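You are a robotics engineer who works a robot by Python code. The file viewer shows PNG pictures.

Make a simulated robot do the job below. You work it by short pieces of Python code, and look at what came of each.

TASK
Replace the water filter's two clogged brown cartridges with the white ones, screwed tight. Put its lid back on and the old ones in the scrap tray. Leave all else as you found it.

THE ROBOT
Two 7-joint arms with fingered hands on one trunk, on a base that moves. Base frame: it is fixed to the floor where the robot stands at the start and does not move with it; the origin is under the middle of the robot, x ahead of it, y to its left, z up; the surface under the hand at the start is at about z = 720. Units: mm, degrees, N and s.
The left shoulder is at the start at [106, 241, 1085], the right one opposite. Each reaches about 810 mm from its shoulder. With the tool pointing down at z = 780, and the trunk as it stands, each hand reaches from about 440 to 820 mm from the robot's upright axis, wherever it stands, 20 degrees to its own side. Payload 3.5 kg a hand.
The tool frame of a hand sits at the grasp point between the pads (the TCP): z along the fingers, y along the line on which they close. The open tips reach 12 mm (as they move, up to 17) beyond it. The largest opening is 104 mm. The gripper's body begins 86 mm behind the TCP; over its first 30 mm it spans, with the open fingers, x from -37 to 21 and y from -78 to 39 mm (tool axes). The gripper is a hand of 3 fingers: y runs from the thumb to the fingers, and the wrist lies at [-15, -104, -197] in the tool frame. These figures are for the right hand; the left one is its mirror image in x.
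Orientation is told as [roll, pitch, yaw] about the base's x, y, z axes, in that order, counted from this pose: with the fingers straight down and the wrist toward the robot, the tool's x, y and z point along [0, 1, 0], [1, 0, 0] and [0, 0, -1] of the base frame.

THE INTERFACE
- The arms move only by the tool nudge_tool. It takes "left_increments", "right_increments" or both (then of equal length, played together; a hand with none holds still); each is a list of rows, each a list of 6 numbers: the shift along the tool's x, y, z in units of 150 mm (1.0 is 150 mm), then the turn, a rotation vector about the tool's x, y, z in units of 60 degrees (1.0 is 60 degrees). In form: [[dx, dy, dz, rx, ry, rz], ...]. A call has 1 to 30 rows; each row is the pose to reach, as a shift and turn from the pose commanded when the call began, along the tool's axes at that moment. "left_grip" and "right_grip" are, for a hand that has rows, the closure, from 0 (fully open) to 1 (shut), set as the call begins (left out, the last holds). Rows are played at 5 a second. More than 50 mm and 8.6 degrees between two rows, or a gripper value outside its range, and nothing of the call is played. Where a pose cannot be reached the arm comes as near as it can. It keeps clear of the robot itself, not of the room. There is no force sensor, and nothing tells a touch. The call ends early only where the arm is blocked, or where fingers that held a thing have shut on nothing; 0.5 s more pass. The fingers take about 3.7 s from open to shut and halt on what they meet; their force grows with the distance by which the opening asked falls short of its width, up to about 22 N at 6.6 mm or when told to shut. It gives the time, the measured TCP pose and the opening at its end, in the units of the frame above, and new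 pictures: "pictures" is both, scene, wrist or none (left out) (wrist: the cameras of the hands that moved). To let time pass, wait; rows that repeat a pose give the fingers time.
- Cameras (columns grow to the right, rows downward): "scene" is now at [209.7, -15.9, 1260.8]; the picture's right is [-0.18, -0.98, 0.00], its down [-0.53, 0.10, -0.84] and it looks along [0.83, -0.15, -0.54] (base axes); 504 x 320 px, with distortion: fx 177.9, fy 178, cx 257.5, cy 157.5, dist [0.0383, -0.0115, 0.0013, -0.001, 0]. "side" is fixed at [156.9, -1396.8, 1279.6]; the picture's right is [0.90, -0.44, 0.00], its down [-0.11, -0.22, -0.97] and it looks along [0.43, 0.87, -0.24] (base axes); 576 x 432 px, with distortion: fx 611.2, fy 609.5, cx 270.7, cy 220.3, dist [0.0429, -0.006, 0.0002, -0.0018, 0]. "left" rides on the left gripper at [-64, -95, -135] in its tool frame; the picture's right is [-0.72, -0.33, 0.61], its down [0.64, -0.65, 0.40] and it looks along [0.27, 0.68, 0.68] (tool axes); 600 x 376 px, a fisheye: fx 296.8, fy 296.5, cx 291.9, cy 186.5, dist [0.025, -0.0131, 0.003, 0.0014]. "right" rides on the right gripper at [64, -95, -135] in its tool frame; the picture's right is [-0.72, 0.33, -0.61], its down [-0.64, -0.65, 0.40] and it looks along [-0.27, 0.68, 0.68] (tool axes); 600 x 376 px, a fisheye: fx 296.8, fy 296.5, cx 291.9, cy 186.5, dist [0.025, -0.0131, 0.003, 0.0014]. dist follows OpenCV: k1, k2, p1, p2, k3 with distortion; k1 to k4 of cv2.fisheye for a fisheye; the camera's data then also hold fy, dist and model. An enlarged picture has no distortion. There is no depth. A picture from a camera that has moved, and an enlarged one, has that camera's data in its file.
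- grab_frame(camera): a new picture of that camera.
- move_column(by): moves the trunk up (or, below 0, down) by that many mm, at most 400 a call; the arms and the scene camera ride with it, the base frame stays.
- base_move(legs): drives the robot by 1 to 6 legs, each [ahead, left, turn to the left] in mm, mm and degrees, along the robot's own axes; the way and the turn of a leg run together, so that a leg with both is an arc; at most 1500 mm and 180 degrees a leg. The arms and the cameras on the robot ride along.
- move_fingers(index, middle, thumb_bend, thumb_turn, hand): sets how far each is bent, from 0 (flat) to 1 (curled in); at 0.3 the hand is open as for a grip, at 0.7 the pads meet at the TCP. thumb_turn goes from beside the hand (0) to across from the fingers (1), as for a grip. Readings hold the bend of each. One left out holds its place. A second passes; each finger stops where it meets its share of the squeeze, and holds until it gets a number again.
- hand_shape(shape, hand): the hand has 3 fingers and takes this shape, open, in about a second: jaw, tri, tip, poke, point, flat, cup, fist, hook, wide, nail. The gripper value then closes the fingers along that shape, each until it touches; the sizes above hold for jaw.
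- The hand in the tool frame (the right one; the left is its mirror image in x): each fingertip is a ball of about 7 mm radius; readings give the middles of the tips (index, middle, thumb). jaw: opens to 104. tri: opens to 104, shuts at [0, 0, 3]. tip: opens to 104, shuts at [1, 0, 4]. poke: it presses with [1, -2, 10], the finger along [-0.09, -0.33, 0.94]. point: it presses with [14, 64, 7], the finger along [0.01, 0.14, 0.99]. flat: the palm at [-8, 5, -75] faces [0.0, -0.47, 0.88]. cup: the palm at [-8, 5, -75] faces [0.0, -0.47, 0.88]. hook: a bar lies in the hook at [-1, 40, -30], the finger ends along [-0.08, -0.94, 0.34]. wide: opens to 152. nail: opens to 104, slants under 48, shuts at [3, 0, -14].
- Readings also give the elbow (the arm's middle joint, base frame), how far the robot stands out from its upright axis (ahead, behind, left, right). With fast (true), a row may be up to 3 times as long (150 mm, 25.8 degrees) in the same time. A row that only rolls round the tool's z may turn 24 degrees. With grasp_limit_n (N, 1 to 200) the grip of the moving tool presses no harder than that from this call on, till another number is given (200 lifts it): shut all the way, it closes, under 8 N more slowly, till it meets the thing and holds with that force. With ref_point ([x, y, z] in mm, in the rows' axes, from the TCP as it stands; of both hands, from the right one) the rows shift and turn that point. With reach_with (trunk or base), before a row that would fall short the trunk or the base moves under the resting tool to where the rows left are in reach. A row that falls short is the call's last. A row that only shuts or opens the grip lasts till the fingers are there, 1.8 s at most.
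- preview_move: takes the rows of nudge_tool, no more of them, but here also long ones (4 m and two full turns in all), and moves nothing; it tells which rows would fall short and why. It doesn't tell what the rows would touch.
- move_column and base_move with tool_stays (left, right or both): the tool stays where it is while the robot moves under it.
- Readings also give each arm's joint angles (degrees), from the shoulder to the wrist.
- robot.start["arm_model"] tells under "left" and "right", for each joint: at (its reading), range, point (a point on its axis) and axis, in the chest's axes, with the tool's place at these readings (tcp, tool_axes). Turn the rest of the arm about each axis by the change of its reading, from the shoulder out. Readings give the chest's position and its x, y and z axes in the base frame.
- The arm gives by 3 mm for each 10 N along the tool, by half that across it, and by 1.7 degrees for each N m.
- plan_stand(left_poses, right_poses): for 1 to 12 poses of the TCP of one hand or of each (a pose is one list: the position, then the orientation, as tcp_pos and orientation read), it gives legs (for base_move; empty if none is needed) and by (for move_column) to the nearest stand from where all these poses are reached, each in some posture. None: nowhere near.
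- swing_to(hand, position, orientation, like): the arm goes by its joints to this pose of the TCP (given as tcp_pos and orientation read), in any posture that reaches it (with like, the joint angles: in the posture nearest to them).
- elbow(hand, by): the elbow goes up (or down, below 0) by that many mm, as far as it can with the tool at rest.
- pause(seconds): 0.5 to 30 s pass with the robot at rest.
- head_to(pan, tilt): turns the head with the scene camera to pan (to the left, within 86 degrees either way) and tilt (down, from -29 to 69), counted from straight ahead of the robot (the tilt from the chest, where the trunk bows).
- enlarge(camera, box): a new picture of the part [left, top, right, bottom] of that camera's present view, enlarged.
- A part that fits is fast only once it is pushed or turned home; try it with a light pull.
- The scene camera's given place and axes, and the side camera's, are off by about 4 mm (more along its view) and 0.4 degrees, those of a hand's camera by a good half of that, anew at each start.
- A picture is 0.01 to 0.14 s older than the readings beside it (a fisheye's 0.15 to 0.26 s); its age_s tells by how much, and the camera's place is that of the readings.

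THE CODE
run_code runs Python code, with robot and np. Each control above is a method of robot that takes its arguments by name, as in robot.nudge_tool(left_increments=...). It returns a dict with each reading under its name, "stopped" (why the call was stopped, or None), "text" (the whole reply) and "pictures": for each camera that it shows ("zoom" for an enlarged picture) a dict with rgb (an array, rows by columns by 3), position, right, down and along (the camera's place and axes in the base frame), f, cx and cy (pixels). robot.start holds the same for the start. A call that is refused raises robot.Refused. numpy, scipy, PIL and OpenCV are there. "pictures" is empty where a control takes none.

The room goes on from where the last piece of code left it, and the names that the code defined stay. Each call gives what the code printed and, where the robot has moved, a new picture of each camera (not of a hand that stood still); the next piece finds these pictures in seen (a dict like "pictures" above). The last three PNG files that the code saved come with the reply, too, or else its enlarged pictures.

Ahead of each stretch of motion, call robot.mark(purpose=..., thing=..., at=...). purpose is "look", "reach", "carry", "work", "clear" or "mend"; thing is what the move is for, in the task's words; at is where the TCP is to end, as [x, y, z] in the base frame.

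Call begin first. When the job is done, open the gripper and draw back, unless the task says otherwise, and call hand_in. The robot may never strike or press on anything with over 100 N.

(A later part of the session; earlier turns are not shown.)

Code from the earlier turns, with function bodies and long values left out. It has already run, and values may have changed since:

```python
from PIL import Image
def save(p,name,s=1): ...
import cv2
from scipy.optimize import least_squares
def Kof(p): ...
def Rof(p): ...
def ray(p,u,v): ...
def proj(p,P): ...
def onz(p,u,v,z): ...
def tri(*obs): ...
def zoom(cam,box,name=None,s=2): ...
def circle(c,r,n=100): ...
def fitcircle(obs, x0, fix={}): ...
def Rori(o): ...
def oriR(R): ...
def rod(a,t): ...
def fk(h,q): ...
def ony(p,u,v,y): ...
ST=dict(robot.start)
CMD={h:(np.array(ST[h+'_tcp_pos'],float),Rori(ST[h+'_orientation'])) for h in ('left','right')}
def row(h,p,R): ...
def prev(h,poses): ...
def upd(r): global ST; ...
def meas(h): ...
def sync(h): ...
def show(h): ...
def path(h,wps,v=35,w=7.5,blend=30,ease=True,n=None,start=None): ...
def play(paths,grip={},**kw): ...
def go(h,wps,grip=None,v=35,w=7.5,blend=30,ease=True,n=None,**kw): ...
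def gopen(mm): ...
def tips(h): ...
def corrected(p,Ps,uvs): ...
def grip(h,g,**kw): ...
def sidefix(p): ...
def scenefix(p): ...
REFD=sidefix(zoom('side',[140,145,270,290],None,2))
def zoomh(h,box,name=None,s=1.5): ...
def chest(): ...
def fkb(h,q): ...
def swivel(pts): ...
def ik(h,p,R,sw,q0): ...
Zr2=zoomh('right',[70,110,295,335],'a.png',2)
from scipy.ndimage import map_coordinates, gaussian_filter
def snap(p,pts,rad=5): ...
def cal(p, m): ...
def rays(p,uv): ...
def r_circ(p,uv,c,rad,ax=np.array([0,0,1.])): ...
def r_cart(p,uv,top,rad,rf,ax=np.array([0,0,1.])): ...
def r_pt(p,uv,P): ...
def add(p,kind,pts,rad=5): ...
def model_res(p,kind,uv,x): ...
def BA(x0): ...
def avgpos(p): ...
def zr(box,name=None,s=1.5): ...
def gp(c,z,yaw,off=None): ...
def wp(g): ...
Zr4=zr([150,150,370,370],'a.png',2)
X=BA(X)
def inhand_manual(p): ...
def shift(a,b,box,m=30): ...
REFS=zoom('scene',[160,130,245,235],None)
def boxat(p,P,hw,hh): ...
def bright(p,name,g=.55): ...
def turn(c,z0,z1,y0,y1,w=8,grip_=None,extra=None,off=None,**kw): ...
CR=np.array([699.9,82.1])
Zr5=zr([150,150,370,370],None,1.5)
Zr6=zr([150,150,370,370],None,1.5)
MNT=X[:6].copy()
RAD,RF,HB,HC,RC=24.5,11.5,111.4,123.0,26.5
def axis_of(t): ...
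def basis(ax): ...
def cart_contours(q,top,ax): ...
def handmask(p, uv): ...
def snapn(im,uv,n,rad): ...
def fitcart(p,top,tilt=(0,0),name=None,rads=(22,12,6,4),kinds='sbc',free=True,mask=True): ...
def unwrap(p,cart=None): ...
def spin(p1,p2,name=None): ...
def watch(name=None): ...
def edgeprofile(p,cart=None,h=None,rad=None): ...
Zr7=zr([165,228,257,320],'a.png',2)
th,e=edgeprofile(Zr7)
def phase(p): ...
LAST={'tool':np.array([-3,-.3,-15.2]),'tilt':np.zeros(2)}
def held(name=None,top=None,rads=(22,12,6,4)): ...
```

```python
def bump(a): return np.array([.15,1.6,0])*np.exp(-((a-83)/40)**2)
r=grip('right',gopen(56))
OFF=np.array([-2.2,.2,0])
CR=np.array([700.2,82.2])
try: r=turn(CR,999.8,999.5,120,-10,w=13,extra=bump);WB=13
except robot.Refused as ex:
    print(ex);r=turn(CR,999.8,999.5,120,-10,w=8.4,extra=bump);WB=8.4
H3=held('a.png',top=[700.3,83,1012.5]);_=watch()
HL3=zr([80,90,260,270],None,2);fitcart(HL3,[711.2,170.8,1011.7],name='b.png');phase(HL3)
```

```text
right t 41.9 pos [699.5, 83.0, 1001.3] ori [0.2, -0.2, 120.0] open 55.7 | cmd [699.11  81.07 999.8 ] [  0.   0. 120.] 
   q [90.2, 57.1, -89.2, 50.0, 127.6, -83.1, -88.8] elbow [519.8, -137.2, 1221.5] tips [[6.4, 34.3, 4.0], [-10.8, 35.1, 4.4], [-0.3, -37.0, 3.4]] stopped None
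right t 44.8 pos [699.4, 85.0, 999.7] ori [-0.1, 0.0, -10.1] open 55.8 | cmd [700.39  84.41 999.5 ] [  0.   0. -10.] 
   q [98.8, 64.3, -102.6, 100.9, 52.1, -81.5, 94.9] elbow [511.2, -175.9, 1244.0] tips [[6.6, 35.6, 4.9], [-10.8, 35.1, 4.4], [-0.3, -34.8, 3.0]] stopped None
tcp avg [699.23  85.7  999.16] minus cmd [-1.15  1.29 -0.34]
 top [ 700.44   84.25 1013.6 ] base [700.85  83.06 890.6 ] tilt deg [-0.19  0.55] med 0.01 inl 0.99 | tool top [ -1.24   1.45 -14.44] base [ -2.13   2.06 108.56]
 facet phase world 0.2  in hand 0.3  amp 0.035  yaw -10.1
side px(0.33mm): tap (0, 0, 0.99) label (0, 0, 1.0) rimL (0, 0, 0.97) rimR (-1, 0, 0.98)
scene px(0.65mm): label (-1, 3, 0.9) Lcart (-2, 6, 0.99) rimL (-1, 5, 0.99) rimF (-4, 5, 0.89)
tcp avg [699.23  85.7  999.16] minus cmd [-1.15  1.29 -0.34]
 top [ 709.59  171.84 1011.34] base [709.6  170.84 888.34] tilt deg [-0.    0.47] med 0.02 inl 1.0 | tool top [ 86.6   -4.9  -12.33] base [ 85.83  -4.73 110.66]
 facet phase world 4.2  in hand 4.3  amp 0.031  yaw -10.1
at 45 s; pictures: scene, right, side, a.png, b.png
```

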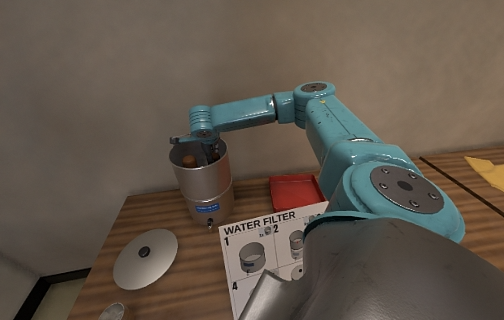

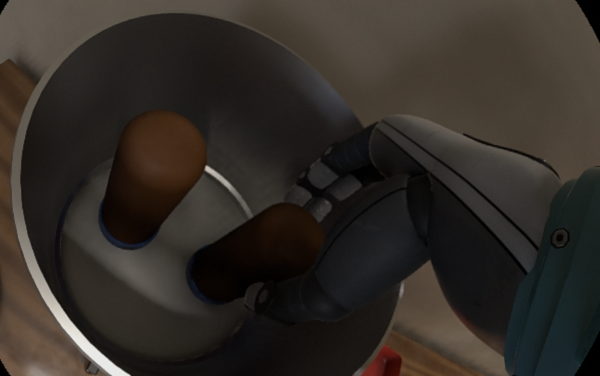

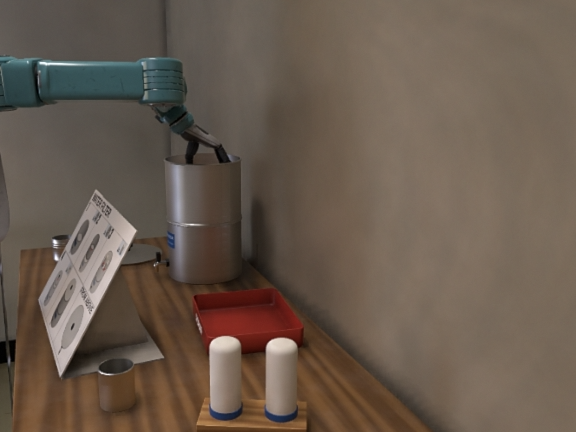

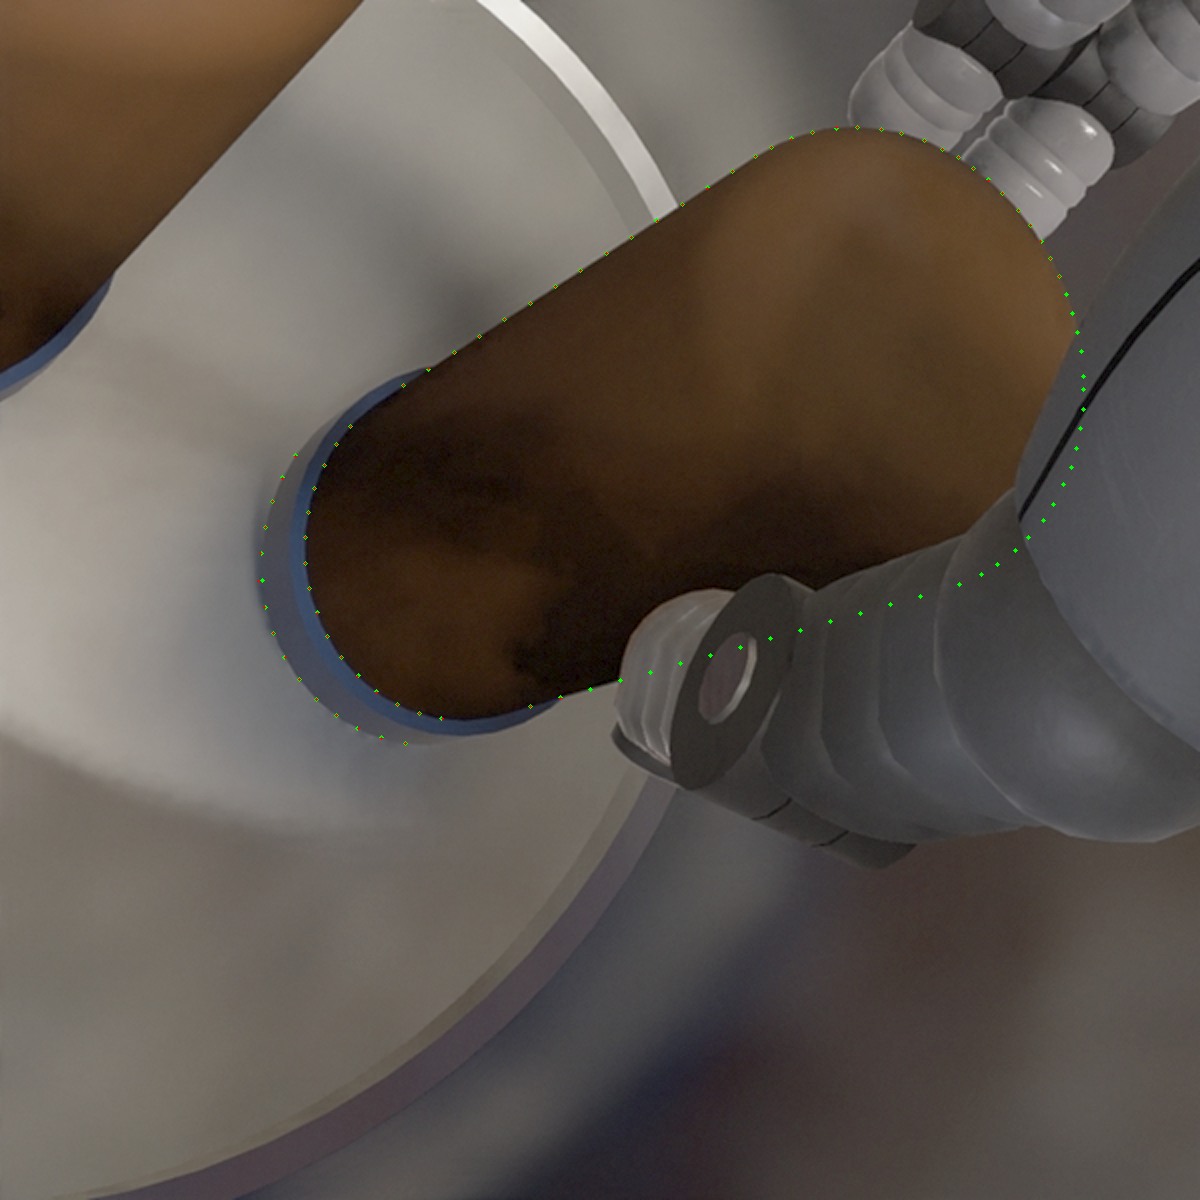

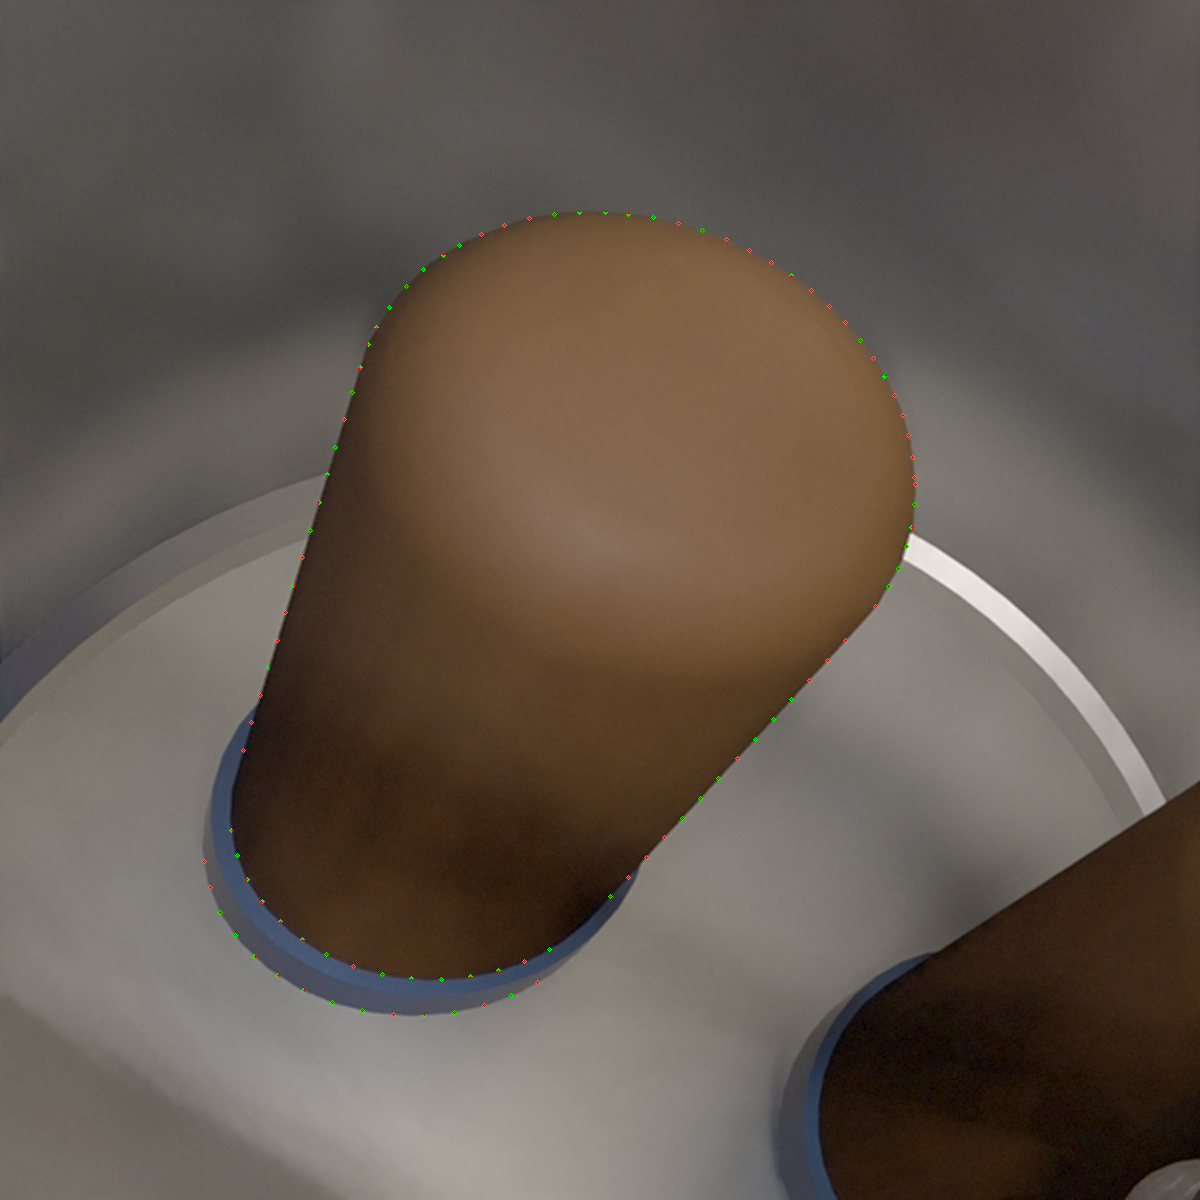

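```python
r=grip('right',1.0)
H4=held()
r=turn(CR,999.5,1001,-10,120)
Zs10=zoom('scene',[160,125,245,179],'a.png');Zd8=sidefix(zoom('side',[150,100,246,172]))
_=watch()
r=play({'right':[gp(CR,1003.5,120),gp(CR,1006,120)]})
Zs11=zoom('scene',[160,125,245,179],'b.png');Zd9=sidefix(zoom('side',[150,100,246,172]))
_=watch('c.png')
```

```text
right t 46.4 pos [699.4, 85.2, 999.5] ori [-0.2, 0.0, -10.0] open 40.4 | cmd [700.39  84.41 999.5 ] [  0.   0. -10.] 
   q [98.8, 64.3, -102.6, 100.9, 52.0, -81.5, 94.8] elbow [511.2, -175.9, 1244.0] tips [[5.8, 29.5, 4.1], [-10.6, 30.0, 4.5], [1.5, -25.1, 3.4]] stopped None
tcp avg [699.23  85.86 998.96] minus cmd [-1.15  1.45 -0.54]
 top [ 701.4    84.16 1013.5 ] base [701.92  83.83 890.5 ] tilt deg [-0.25  0.15] med 0.01 inl 0.99 | tool top [ -1.35   2.43 -14.53] base [ -1.14   3.   108.47]
 facet phase world 0.3  in hand 0.3  amp 0.032  yaw -10.0
right t 50.3 pos [699.6, 79.9, 1000.9] ori [-0.4, -0.4, 119.8] open 39.1 | cmd [ 698.39   80.93 1001.  ] [  0.   0. 120.] 
   q [91.6, 57.9, -91.6, 51.2, 128.9, -81.9, -89.2] elbow [520.4, -141.7, 1224.8] tips [[5.9, 28.9, 4.3], [-10.5, 29.3, 4.0], [-0.2, -25.9, 2.9]] stopped None
side px(0.33mm): tap (0, 0, 0.99) label (0, 0, 1.0) rimL (-4, 0, 0.97) rimR (-4, -1, 0.97)
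scene px(0.65mm): label (0, 0, 0.91) Lcart (-4, 3, 0.95) rimL (-5, 2, 0.99) rimF (-3, 2, 0.94)
right t 51.0 pos [699.0, 82.0, 1001.8] ori [-0.2, 0.0, 120.1] open 38.8 | cmd [ 698.39   80.93 1006.  ] [  0.   0. 120.] 
   q [91.8, 57.8, -91.5, 51.3, 128.5, -82.3, -88.7] elbow [520.8, -139.7, 1222.7] tips [[5.9, 28.9, 4.3], [-10.5, 29.3, 4.0], [1.6, -26.6, 3.1]] stopped None
side px(0.33mm): tap (0, 0, 0.99) label (0, 0, 1.0) rimL (-5, -1, 0.97) rimR (-6, -3, 0.97)
scene px(0.65mm): label (0, 0, 0.94) Lcart (-5, 3, 0.94) rimL (-6, 3, 0.99) rimF (-8, 3, 0.91)
at 51 s; pictures: scene, right, side, a.png, b.png, c.png
```

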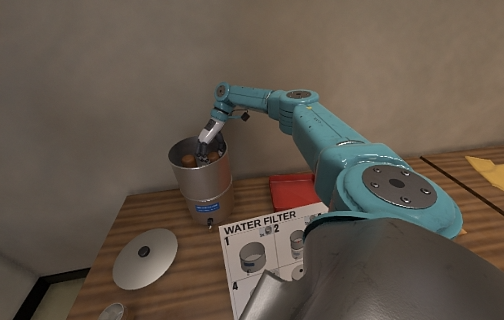

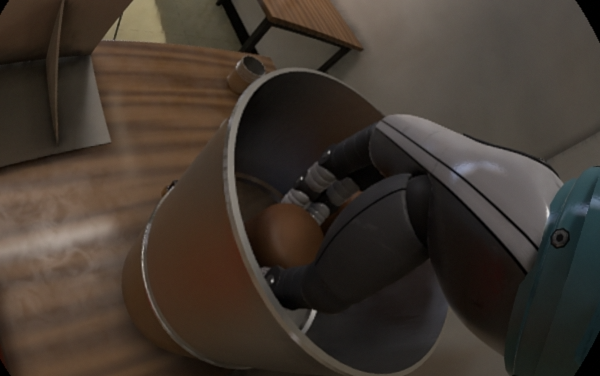

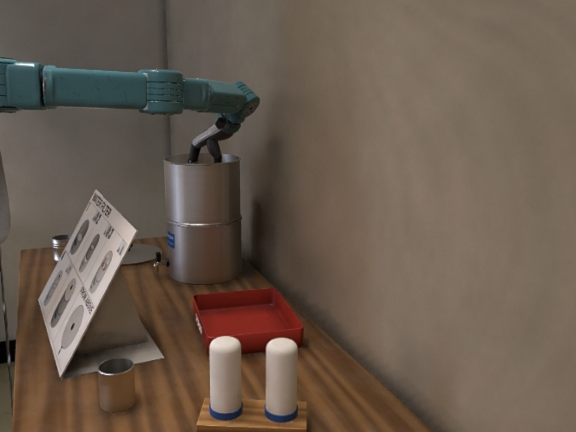

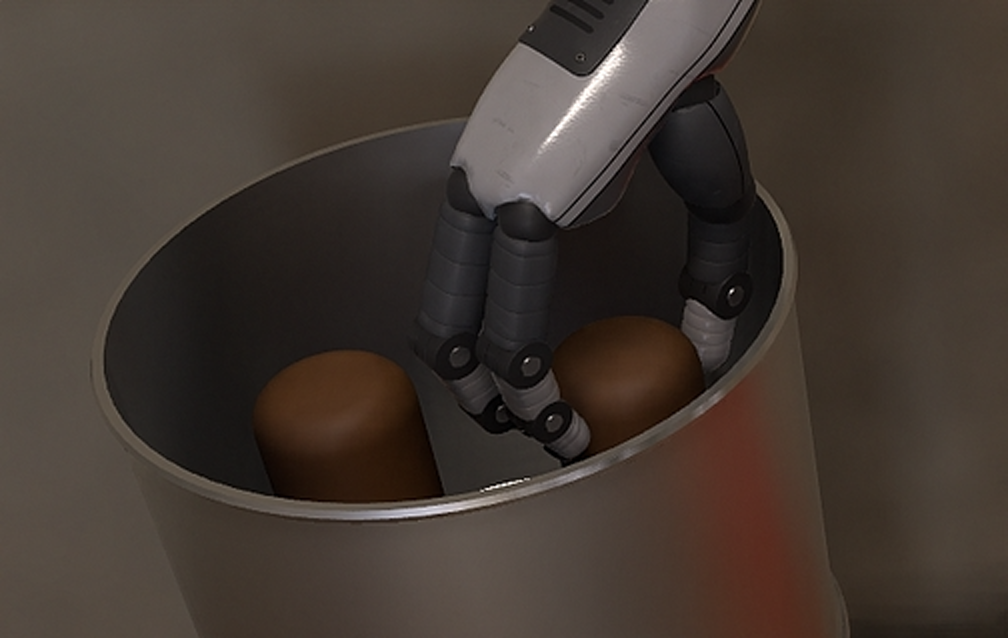

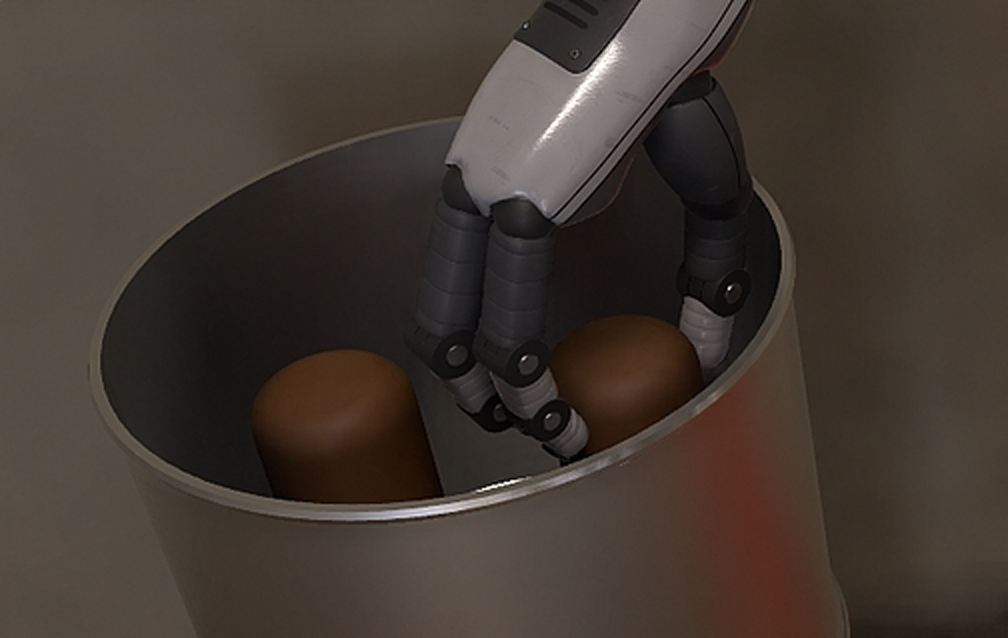

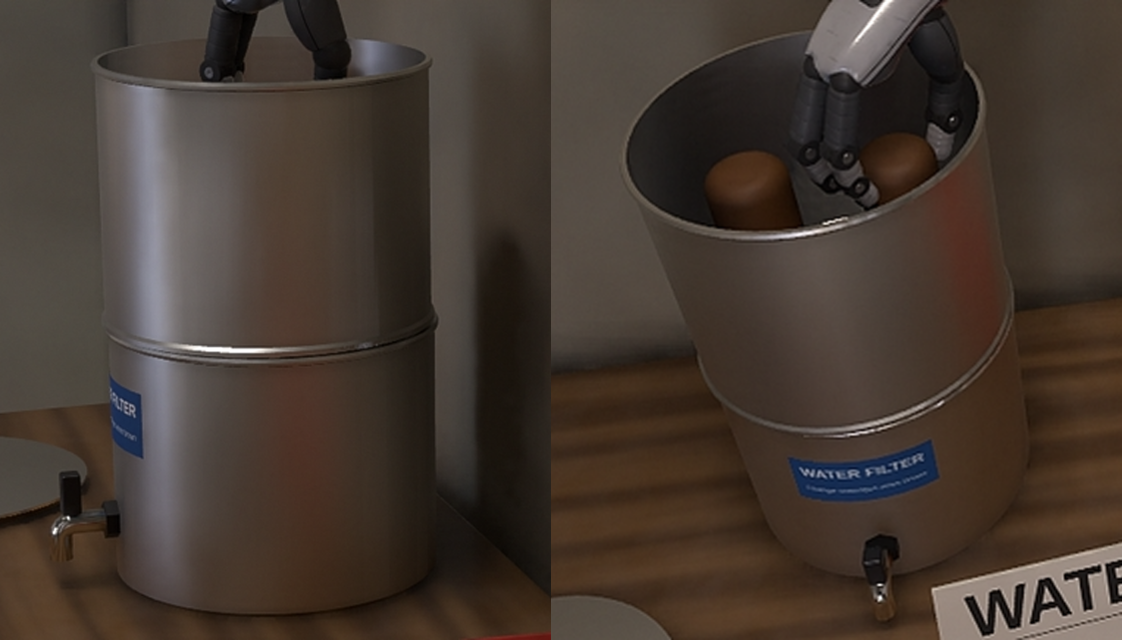

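```python
OFF=np.array([-2.2,.8,0]);CR=np.array([701.0,82.2])
r=play({'right':[gp(CR,1001,120)]*2},{'right':gopen(56)})
if ST['right_opening']<53: r=grip('right',gopen(56))
r=turn(CR,1001,1001,120,-10,w=WB,extra=lambda a:bump(a)+np.array([1.2,0,0])*(120-a)/130)
H5=held(top=[700.3,83,1014]);_=watch()
HL5=zr([80,90,260,270],None,2);fitcart(HL5,[710,171,1011.7]);phase(HL5)
```

```text
right t 52.5 pos [698.9, 79.7, 1000.4] ori [-0.1, -0.1, 120.0] open 56.8 | cmd [ 699.49   80.41 1001.  ] [  0.   0. 120.] 
   q [91.4, 57.7, -91.3, 50.6, 128.6, -82.5, -89.2] elbow [521.0, -141.2, 1222.1] tips [[6.3, 34.8, 4.5], [-11.4, 35.9, 5.0], [0.2, -36.8, 2.9]] stopped None
right t 55.3 pos [703.2, 84.1, 1000.3] ori [0.3, 0.0, -10.1] open 56.4 | cmd [ 701.79   84.51 1001.  ] [  0.   0. -10.] 
   q [100.9, 64.5, -104.9, 100.6, 52.6, -80.1, 94.8] elbow [510.9, -176.4, 1251.1] tips [[6.3, 34.8, 4.5], [-11.4, 35.9, 5.0], [0.1, -35.8, 3.3]] stopped None
tcp avg [ 702.91   84.31 1000.38] minus cmd [ 1.12 -0.2  -0.62]
 top [ 699.92   85.54 1014.88] base [700.71  85.09 891.88] tilt deg [-0.37  0.21] med 0.02 inl 0.99 | tool top [  0.76  -3.17 -14.49] base [ -0.19  -2.31 108.5 ]
 facet phase world 9.5  in hand 9.6  amp 0.034  yaw -10.1
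side px(0.33mm): tap (0, 0, 0.99) label (0, 0, 1.0) rimL (-4, 0, 0.97) rimR (-4, -1, 0.98)
scene px(0.65mm): label (0, 3, 0.89) Lcart (-3, 6, 0.98) rimL (-3, 6, 0.99) rimF (-3, 6, 0.85)
tcp avg [ 702.91   84.31 1000.38] minus cmd [ 1.12 -0.2  -0.62]
 top [ 710.52  172.91 1012.2 ] base [710.95 172.75 889.2 ] tilt deg [-0.2   0.07] med 0.02 inl 1.0 | tool top [ 88.61  -8.05 -11.35] base [ 87.89  -7.59 111.64]
 facet phase world 3.2  in hand 3.3  amp 0.040  yaw -10.1
at 55 s; pictures: scene, right, side, 175_zoom.png, 176_zoom.png, 177_zoom.png
```

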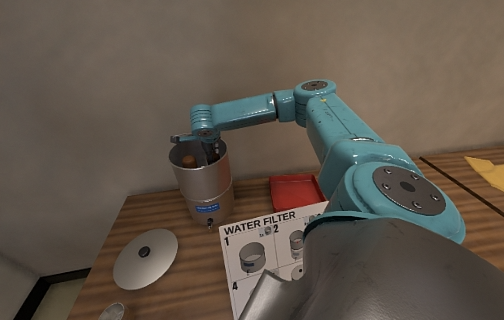

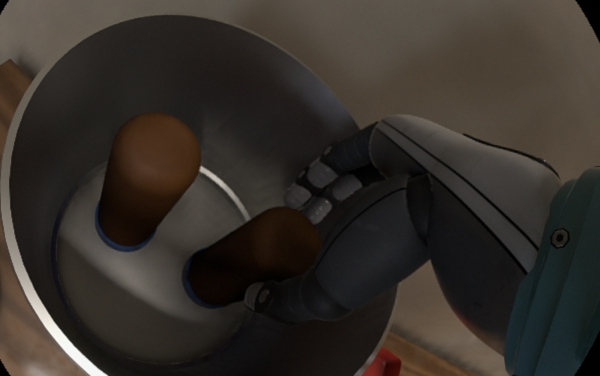

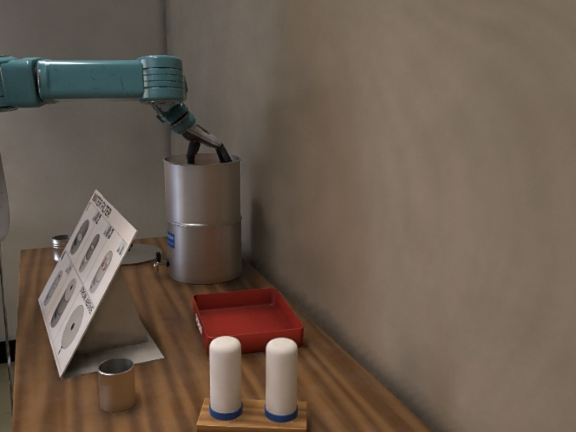

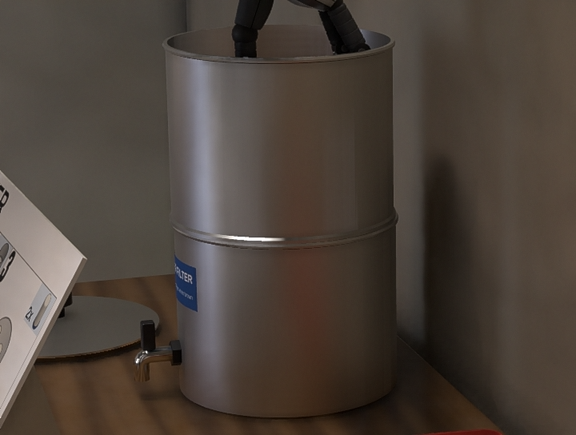

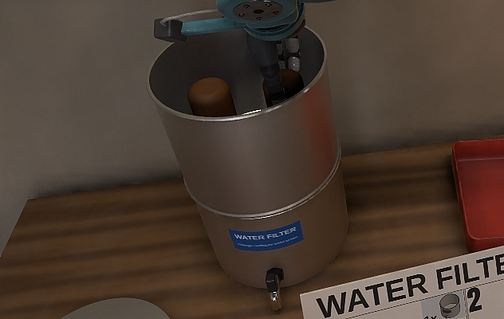

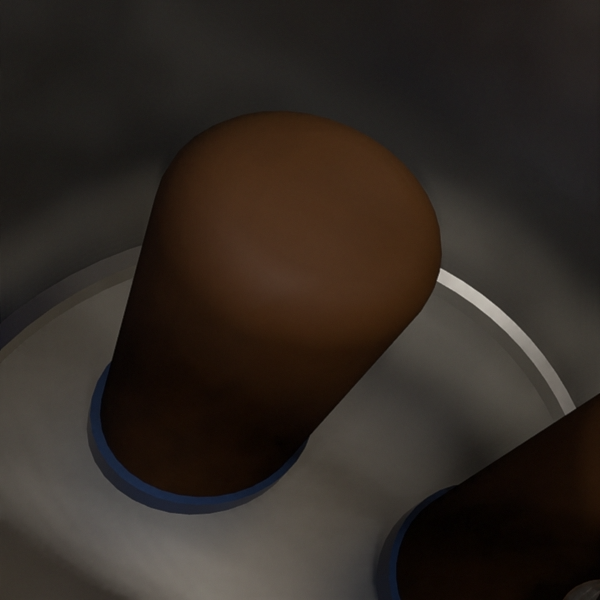

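```python
p0=CMD['right'][0]+[-2.3,1.0,0]
r=play({'right':[(p0,CMD['right'][1])]*4},{'right':1.0})
H6=held()
CR=np.array([700.8,82.2])
d0=p0-gp(CR,1001,-10)[0]
r=turn(CR,1001,1002.3,-10,120,extra=lambda a:d0*max(0,1-(a+10)/70))
Zs10=zoom('scene',[160,125,245,179],'a.png')
_=watch()
r=play({'right':[gp(CR,1005,120),gp(CR,1007,120)]})
Zs11=zoom('scene',[160,125,245,179],'b.png')
_=watch('c.png')
```

```text
right t 57.1 pos [700.0, 85.2, 1000.3] ori [0.3, -0.1, -9.7] open 37.7 | cmd [ 699.49   85.51 1001.  ] [  0.   0. -10.] 
   q [100.9, 64.6, -104.9, 101.3, 52.5, -80.4, 95.1] elbow [510.9, -176.4, 1251.1] tips [[5.6, 26.3, 4.6], [-12.1, 27.2, 3.9], [-0.3, -27.7, 2.7]] stopped None
tcp avg [700.06  85.68 999.87] minus cmd [ 0.56  0.17 -1.13]
 top [ 698.95   84.9  1014.11] base [699.17  84.68 891.11] tilt deg [-0.1  0.1] med 0.01 inl 1.0 | tool top [ -0.89  -0.93 -14.25] base [ -1.7   -0.89 108.75]
 facet phase world 9.9  in hand 9.6  amp 0.034  yaw -9.7
right t 61.0 pos [699.0, 80.8, 1001.1] ori [0.0, -0.4, 119.9] open 37.4 | cmd [ 699.29   80.41 1002.3 ] [  0.   0. 120.] 
   q [93.8, 57.5, -95.9, 50.2, 131.8, -81.8, -90.2] elbow [520.6, -137.2, 1229.1] tips [[6.4, 26.8, 3.8], [-12.1, 27.2, 3.9], [-1.2, -28.0, 2.9]] stopped None
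side px(0.33mm): tap (0, 0, 0.99) label (0, 0, 1.0) rimL (-2, 0, 0.97) rimR (-2, 0, 0.97)
scene px(0.65mm): label (0, 0, 0.97) Lcart (0, 2, 0.97) rimL (0, 0, 0.99) rimF (2, 0, 0.97)
right t 61.9 pos [699.2, 80.6, 1002.8] ori [0.3, -0.2, 119.8] open 37.0 | cmd [ 699.29   80.41 1007.  ] [  0.   0. 120.] 
   q [94.0, 57.5, -95.8, 50.4, 131.4, -82.0, -89.6] elbow [521.0, -139.4, 1226.3] tips [[6.4, 26.8, 3.8], [-12.1, 27.2, 3.9], [-1.2, -28.0, 2.9]] stopped None
side px(0.33mm): tap (0, 0, 0.99) label (0, 0, 1.0) rimL (-1, -1, 0.97) rimR (-1, -2, 0.97)
scene px(0.65mm): label (0, 0, 1.0) Lcart (-1, 1, 0.95) rimL (-1, 0, 0.99) rimF (-3, 0, 0.99)
at 62 s; pictures: scene, right, side, a.png, b.png, c.png
```

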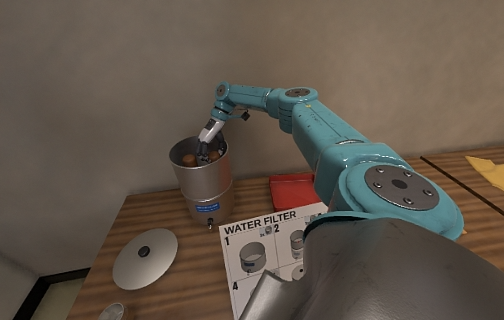

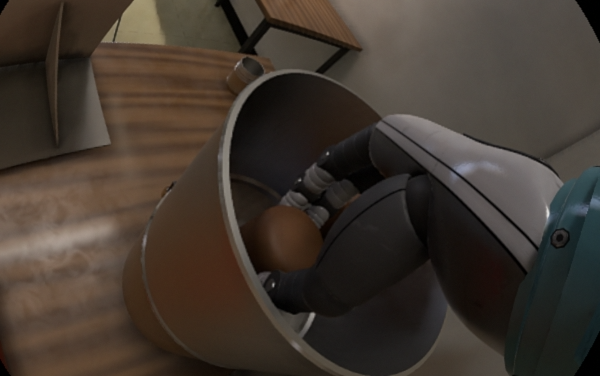

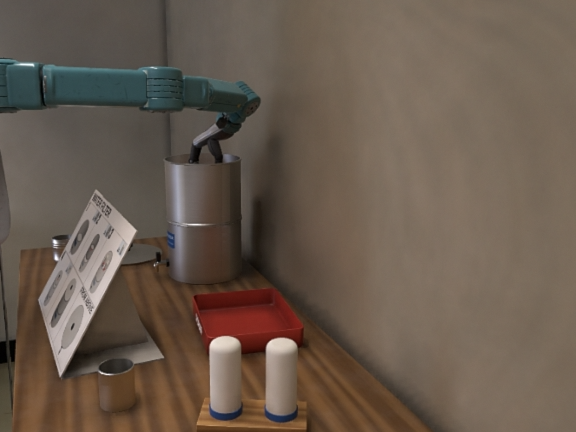

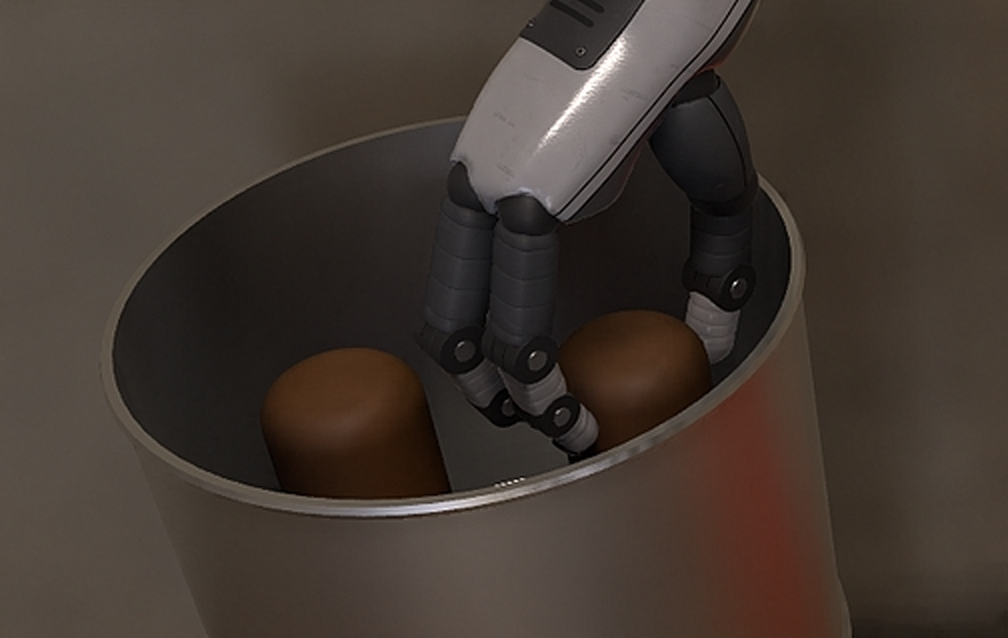

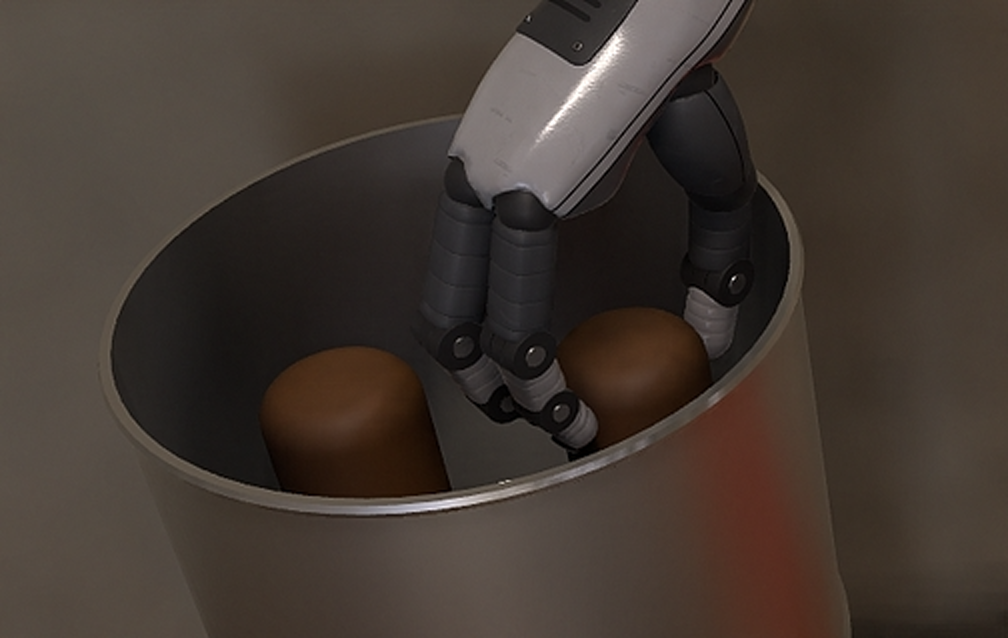

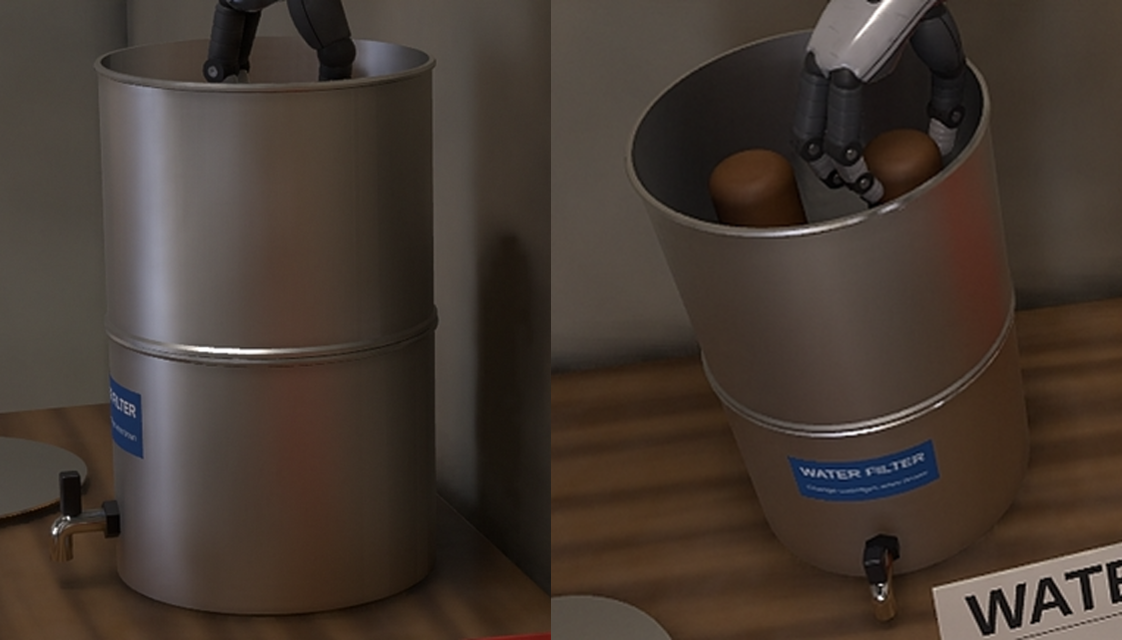

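```python
def release(c,z,yaw,mm=56):
    r=play({'right':[gp(c,z,yaw)]*2},{'right':gopen(mm)})
    if ST['right_opening']<mm-3: r=grip('right',gopen(mm))
def centre_close(p,gain=.7,want=np.array([-1.8,.2])):
    t,R=p['tcp'];e=(R.T@(p['cart'][0]-t))[:2]-want;d=R@np.r_[e*gain,0];d[2]=0
    if np.linalg.norm(d)<.7: return grip('right',1.0)
    return play({'right':[(CMD['right'][0]+d,CMD['right'][1])]*4},{'right':1.0})
def stroke(c,z0,z1,y0,y1,pull=0,w=8):
    d0=CMD['right'][0]-gp(c,z0,y0)[0]
    return turn(c,z0,z1,y0,y1,w=w,extra=lambda a:d0*max(0,1-abs(a-y0)/60)+np.array([0,0,pull])*max(0,1-abs(a-y1)/14))
release(CR,1002.3,120)
r=turn(CR,1002.3,1002.3,120,-10,w=WB,extra=bump)
H7=held(top=[700.3,83.5,1015.5])
HL7=zr([80,90,260,270],None,2);fitcart(HL7,[710,171,1011.7]);phase(HL7)
centre_close(H7)
H8=held()
r=stroke(CR,1002.3,1003.4,-10,120,pull=4.5)
Zs11=zoom('scene',[160,125,245,179],'b.png')
_=watch('c.png')
```

```text
right t 62.7 pos [700.2, 80.0, 1003.3] ori [0.0, -0.3, 119.8] open 44.8 | cmd [ 699.29   80.41 1002.3 ] [  0.   0. 120.] 
   q [93.9, 57.7, -95.6, 50.7, 131.4, -81.8, -89.7] elbow [522.3, -140.5, 1230.5] tips [[6.9, 29.7, 4.6], [-11.6, 29.5, 4.2], [-1.1, -31.9, 3.1]] stopped None
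right t 63.2 pos [699.3, 80.1, 1002.5] ori [0.0, -0.2, 119.9] open 55.3 | cmd [ 699.29   80.41 1002.3 ] [  0.   0. 120.] 
   q [93.8, 57.5, -95.6, 50.5, 131.4, -81.8, -89.8] elbow [521.6, -134.8, 1228.9] tips [[5.8, 34.5, 4.1], [-12.4, 34.7, 3.7], [-0.3, -36.0, 2.9]] stopped None
right t 66.1 pos [699.0, 82.8, 1002.5] ori [0.1, 0.0, -10.1] open 55.3 | cmd [ 700.39   84.51 1002.3 ] [  0.   0. -10.] 
   q [103.8, 64.5, -107.4, 101.5, 53.8, -80.5, 95.4] elbow [511.6, -173.7, 1250.7] tips [[5.8, 34.5, 4.1], [-12.4, 34.7, 3.7], [-0.3, -36.0, 2.9]] stopped None
tcp avg [ 699.22   83.88 1003.49] minus cmd [-1.17 -0.63  1.19]
 top [ 699.32   81.43 1015.74] base [699.79  81.41 892.74] tilt deg [-0.22  0.01] med 0.01 inl 0.97 | tool top [ -2.38   0.53 -12.25] base [ -2.53   0.99 110.75]
 facet phase world 0.4  in hand 0.5  amp 0.034  yaw -10.1
tcp avg [ 699.22   83.88 1003.49] minus cmd [-1.17 -0.63  1.19]
 top [ 708.42  169.05 1012.21] base [708.56 169.21 889.21] tilt deg [-0.06 -0.08] med 0.01 inl 1.0 | tool top [85.47 -5.88 -8.56] base [ 85.44  -5.77 114.44]
 facet phase world 4.1  in hand 4.2  amp 0.037  yaw -10.1
right t 67.5 pos [700.6, 84.6, 1002.5] ori [0.0, -0.2, -9.8] open 38.4 | cmd [ 700.39   84.51 1002.3 ] [  0.   0. -10.] 
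   q [103.7, 64.4, -107.4, 101.4, 53.7, -80.5, 95.3] elbow [512.5, -176.3, 1251.2] tips [[5.7, 27.0, 4.2], [-12.2, 28.3, 3.9], [0.4, -27.0, 3.0]] stopped None
tcp avg [ 700.99   84.74 1003.82] minus cmd [0.6  0.23 1.52]
 top [ 700.22   81.63 1015.83] base [700.19  81.51 892.83] tilt deg [0.01 0.06] med 0.03 inl 0.97 | tool top [ -3.2   -0.19 -12.01] base [ -3.33  -0.63 110.98]
 facet phase world 0.4  in hand 0.2  amp 0.031  yaw -9.8
right t 71.6 pos [699.7, 79.3, 1004.3] ori [0.0, -0.1, 120.0] open 37.0 | cmd [ 699.29   80.41 1007.9 ] [  0.   0. 120.] 
   q [93.8, 57.9, -95.1, 51.2, 130.7, -81.8, -89.3] elbow [518.9, -141.0, 1228.8] tips [[6.5, 26.3, 4.4], [-10.9, 27.2, 4.1], [-1.6, -27.8, 2.8]] stopped None
side px(0.33mm): tap (0, 0, 0.99) label (0, 0, 1.0) rimL (1, 0, 0.97) rimR (1, -1, 0.96)
scene px(0.65mm): label (0, 1, 0.9) Lcart (0, 2, 0.95) rimL (0, 0, 0.99) rimF (2, 0, 0.97)
at 72 s; pictures: scene, side, b.png, c.png
```

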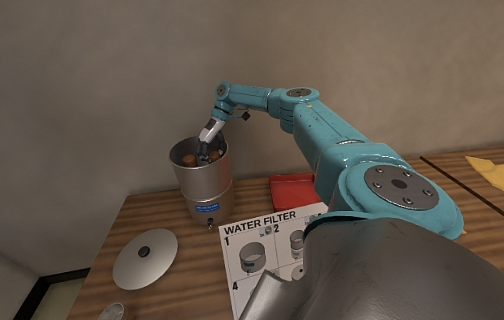

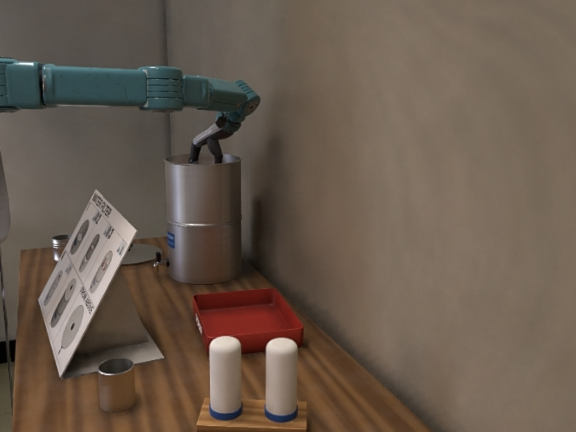

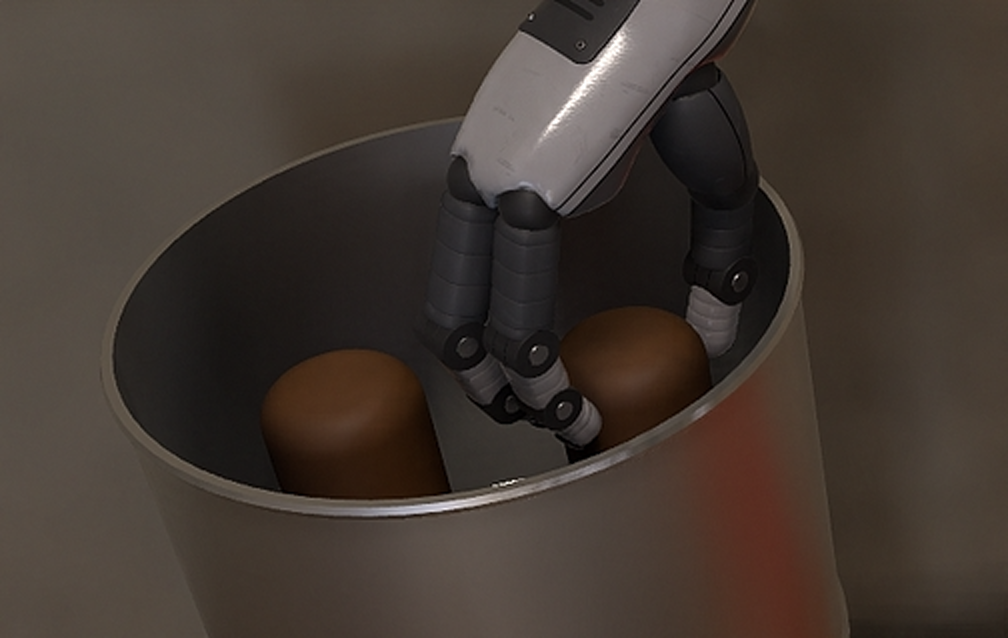

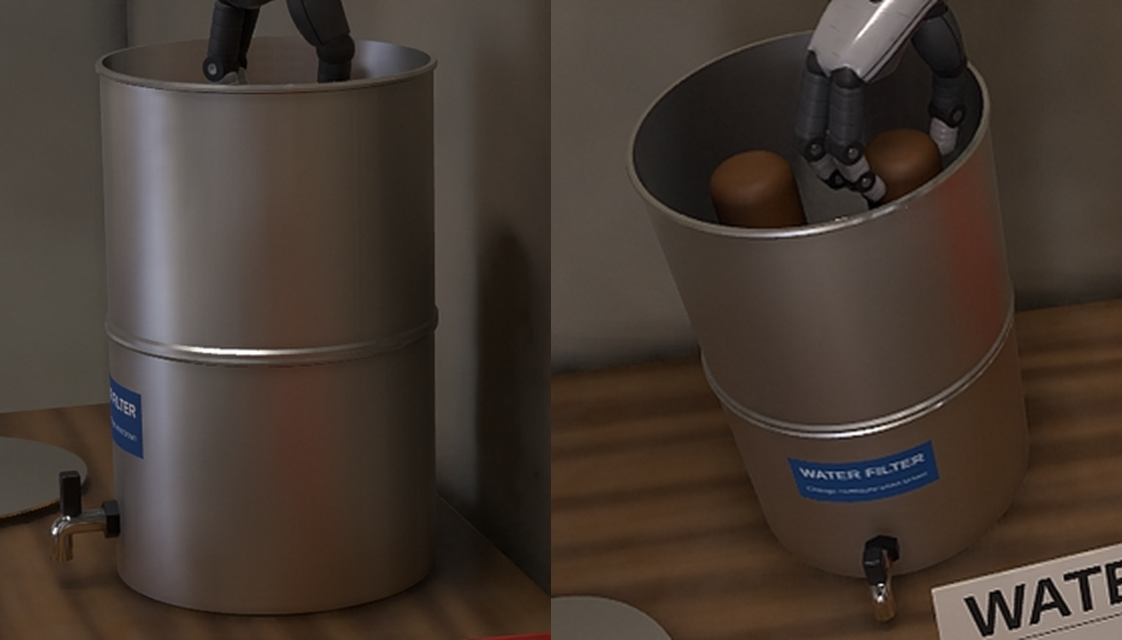

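```python
def release(c,z,yaw,mm=56):
    a=CMD['right'][0];b,R=gp(c,z,yaw)
    r=play({'right':[(a+(b-a)*t,R) for t in (.6,.9,.97,1)]},{'right':gopen(mm)})
    if ST['right_opening']<mm-6: r=grip('right',gopen(mm))
release(CR,1003.2,120)
r=turn(CR,1003.2,1002.5,120,-10,w=WB,extra=bump)
H7=held(top=[700.3,82.5,1016.5])
HL7=zr([80,90,260,270],None,2);fitcart(HL7,[709,170,1011.7]);phase(HL7)
centre_close(H7)
H8=held()
r=stroke(CR,1002.5,1003,-10,35,pull=4.5)
H9=held('a.png')
_=watch('c.png')
```

```text
right t 72.8 pos [698.6, 81.2, 1003.1] ori [0.0, -0.1, 120.0] open 56.7 | cmd [ 699.29   80.41 1003.2 ] [  0.   0. 120.] 
   q [93.5, 57.8, -94.9, 51.0, 130.7, -81.8, -89.4] elbow [521.3, -139.3, 1227.9] tips [[6.0, 35.0, 4.8], [-10.7, 35.0, 4.3], [0.1, -36.4, 3.1]] stopped None
right t 75.7 pos [700.4, 83.7, 1002.6] ori [0.1, 0.1, -10.0] open 56.7 | cmd [ 700.39   84.51 1002.5 ] [  0.   0. -10.] 
   q [106.6, 64.2, -110.9, 101.6, 54.7, -79.5, 96.1] elbow [510.9, -176.9, 1252.8] tips [[6.0, 35.0, 4.8], [-10.9, 35.9, 4.0], [-0.4, -36.2, 3.4]] stopped None
tcp avg [ 699.88   84.17 1002.81] minus cmd [-0.52 -0.34  0.31]
 top [ 701.75   81.85 1015.88] base [702.01  81.61 892.88] tilt deg [-0.12  0.11] med 0.02 inl 0.97 | tool top [ -1.94   2.23 -13.07] base [ -2.35   2.74 109.92]
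 facet phase world 2.3  in hand 2.3  amp 0.036  yaw -10.0
tcp avg [ 699.88   84.17 1002.81] minus cmd [-0.52 -0.34  0.31]
 top [ 709.89  169.61 1011.13] base [709.88 169.51 888.13] tilt deg [0.01 0.05] med 0.01 inl 1.0 | tool top [85.89 -4.98 -8.16] base [ 85.58  -4.77 114.84]
 facet phase world 5.1  in hand 5.1  amp 0.034  yaw -10.0
right t 77.0 pos [701.6, 83.7, 1002.3] ori [0.0, 0.1, -9.8] open 41.6 | cmd [ 701.78   84.17 1002.5 ] [  0.   0. -10.] 
   q [106.5, 64.2, -110.8, 101.1, 54.7, -79.2, 95.7] elbow [510.9, -176.9, 1252.8] tips [[6.2, 28.0, 4.3], [-10.9, 28.3, 3.8], [-0.2, -27.5, 3.9]] stopped None
tcp avg [ 701.54   84.15 1002.62] minus cmd [-0.23 -0.02  0.12]
 top [ 701.09   82.45 1016.26] base [701.15  82.31 893.26] tilt deg [-0.03  0.07] med 0.02 inl 0.99 | tool top [ -1.75  -0.18 -13.64] base [ -1.88   0.12 109.36]
 facet phase world 2.2  in hand 2.0  amp 0.037  yaw -9.8
right t 79.1 pos [699.6, 82.0, 1003.2] ori [0.0, 0.2, 35.0] open 38.0 | cmd [ 699.23   83.46 1007.5 ] [ 0.  0. 35.] 
   q [106.5, 75.7, -110.1, 101.1, 66.2, -50.4, 42.9] elbow [489.9, -230.0, 1248.1] tips [[7.0, 26.5, 4.1], [-12.4, 27.4, 3.9], [-0.2, -27.5, 3.9]] stopped None
tcp avg [ 699.12   83.2  1003.98] minus cmd [-0.11 -0.26 -3.52]
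 top [ 700.63   81.05 1017.12] base [700.7   80.51 894.12] tilt deg [-0.03  0.25] med 0.01 inl 0.97 | tool top [ -2.62  -0.05 -13.13] base [ -3.11   0.14 109.87]
 facet phase world 6.7  in hand 1.7  amp 0.036  yaw 35.0
side px(0.33mm): tap (0, 0, 0.99) label (0, 0, 1.0) rimL (0, 0, 0.96) rimR (0, 0, 0.98)
scene px(0.65mm): label (0, 2, 0.97) Lcart (1, 5, 0.92) rimL (2, 3, 0.98) rimF (0, 3, 0.9)
at 79 s; pictures: scene, right, side, a.png, c.png
```

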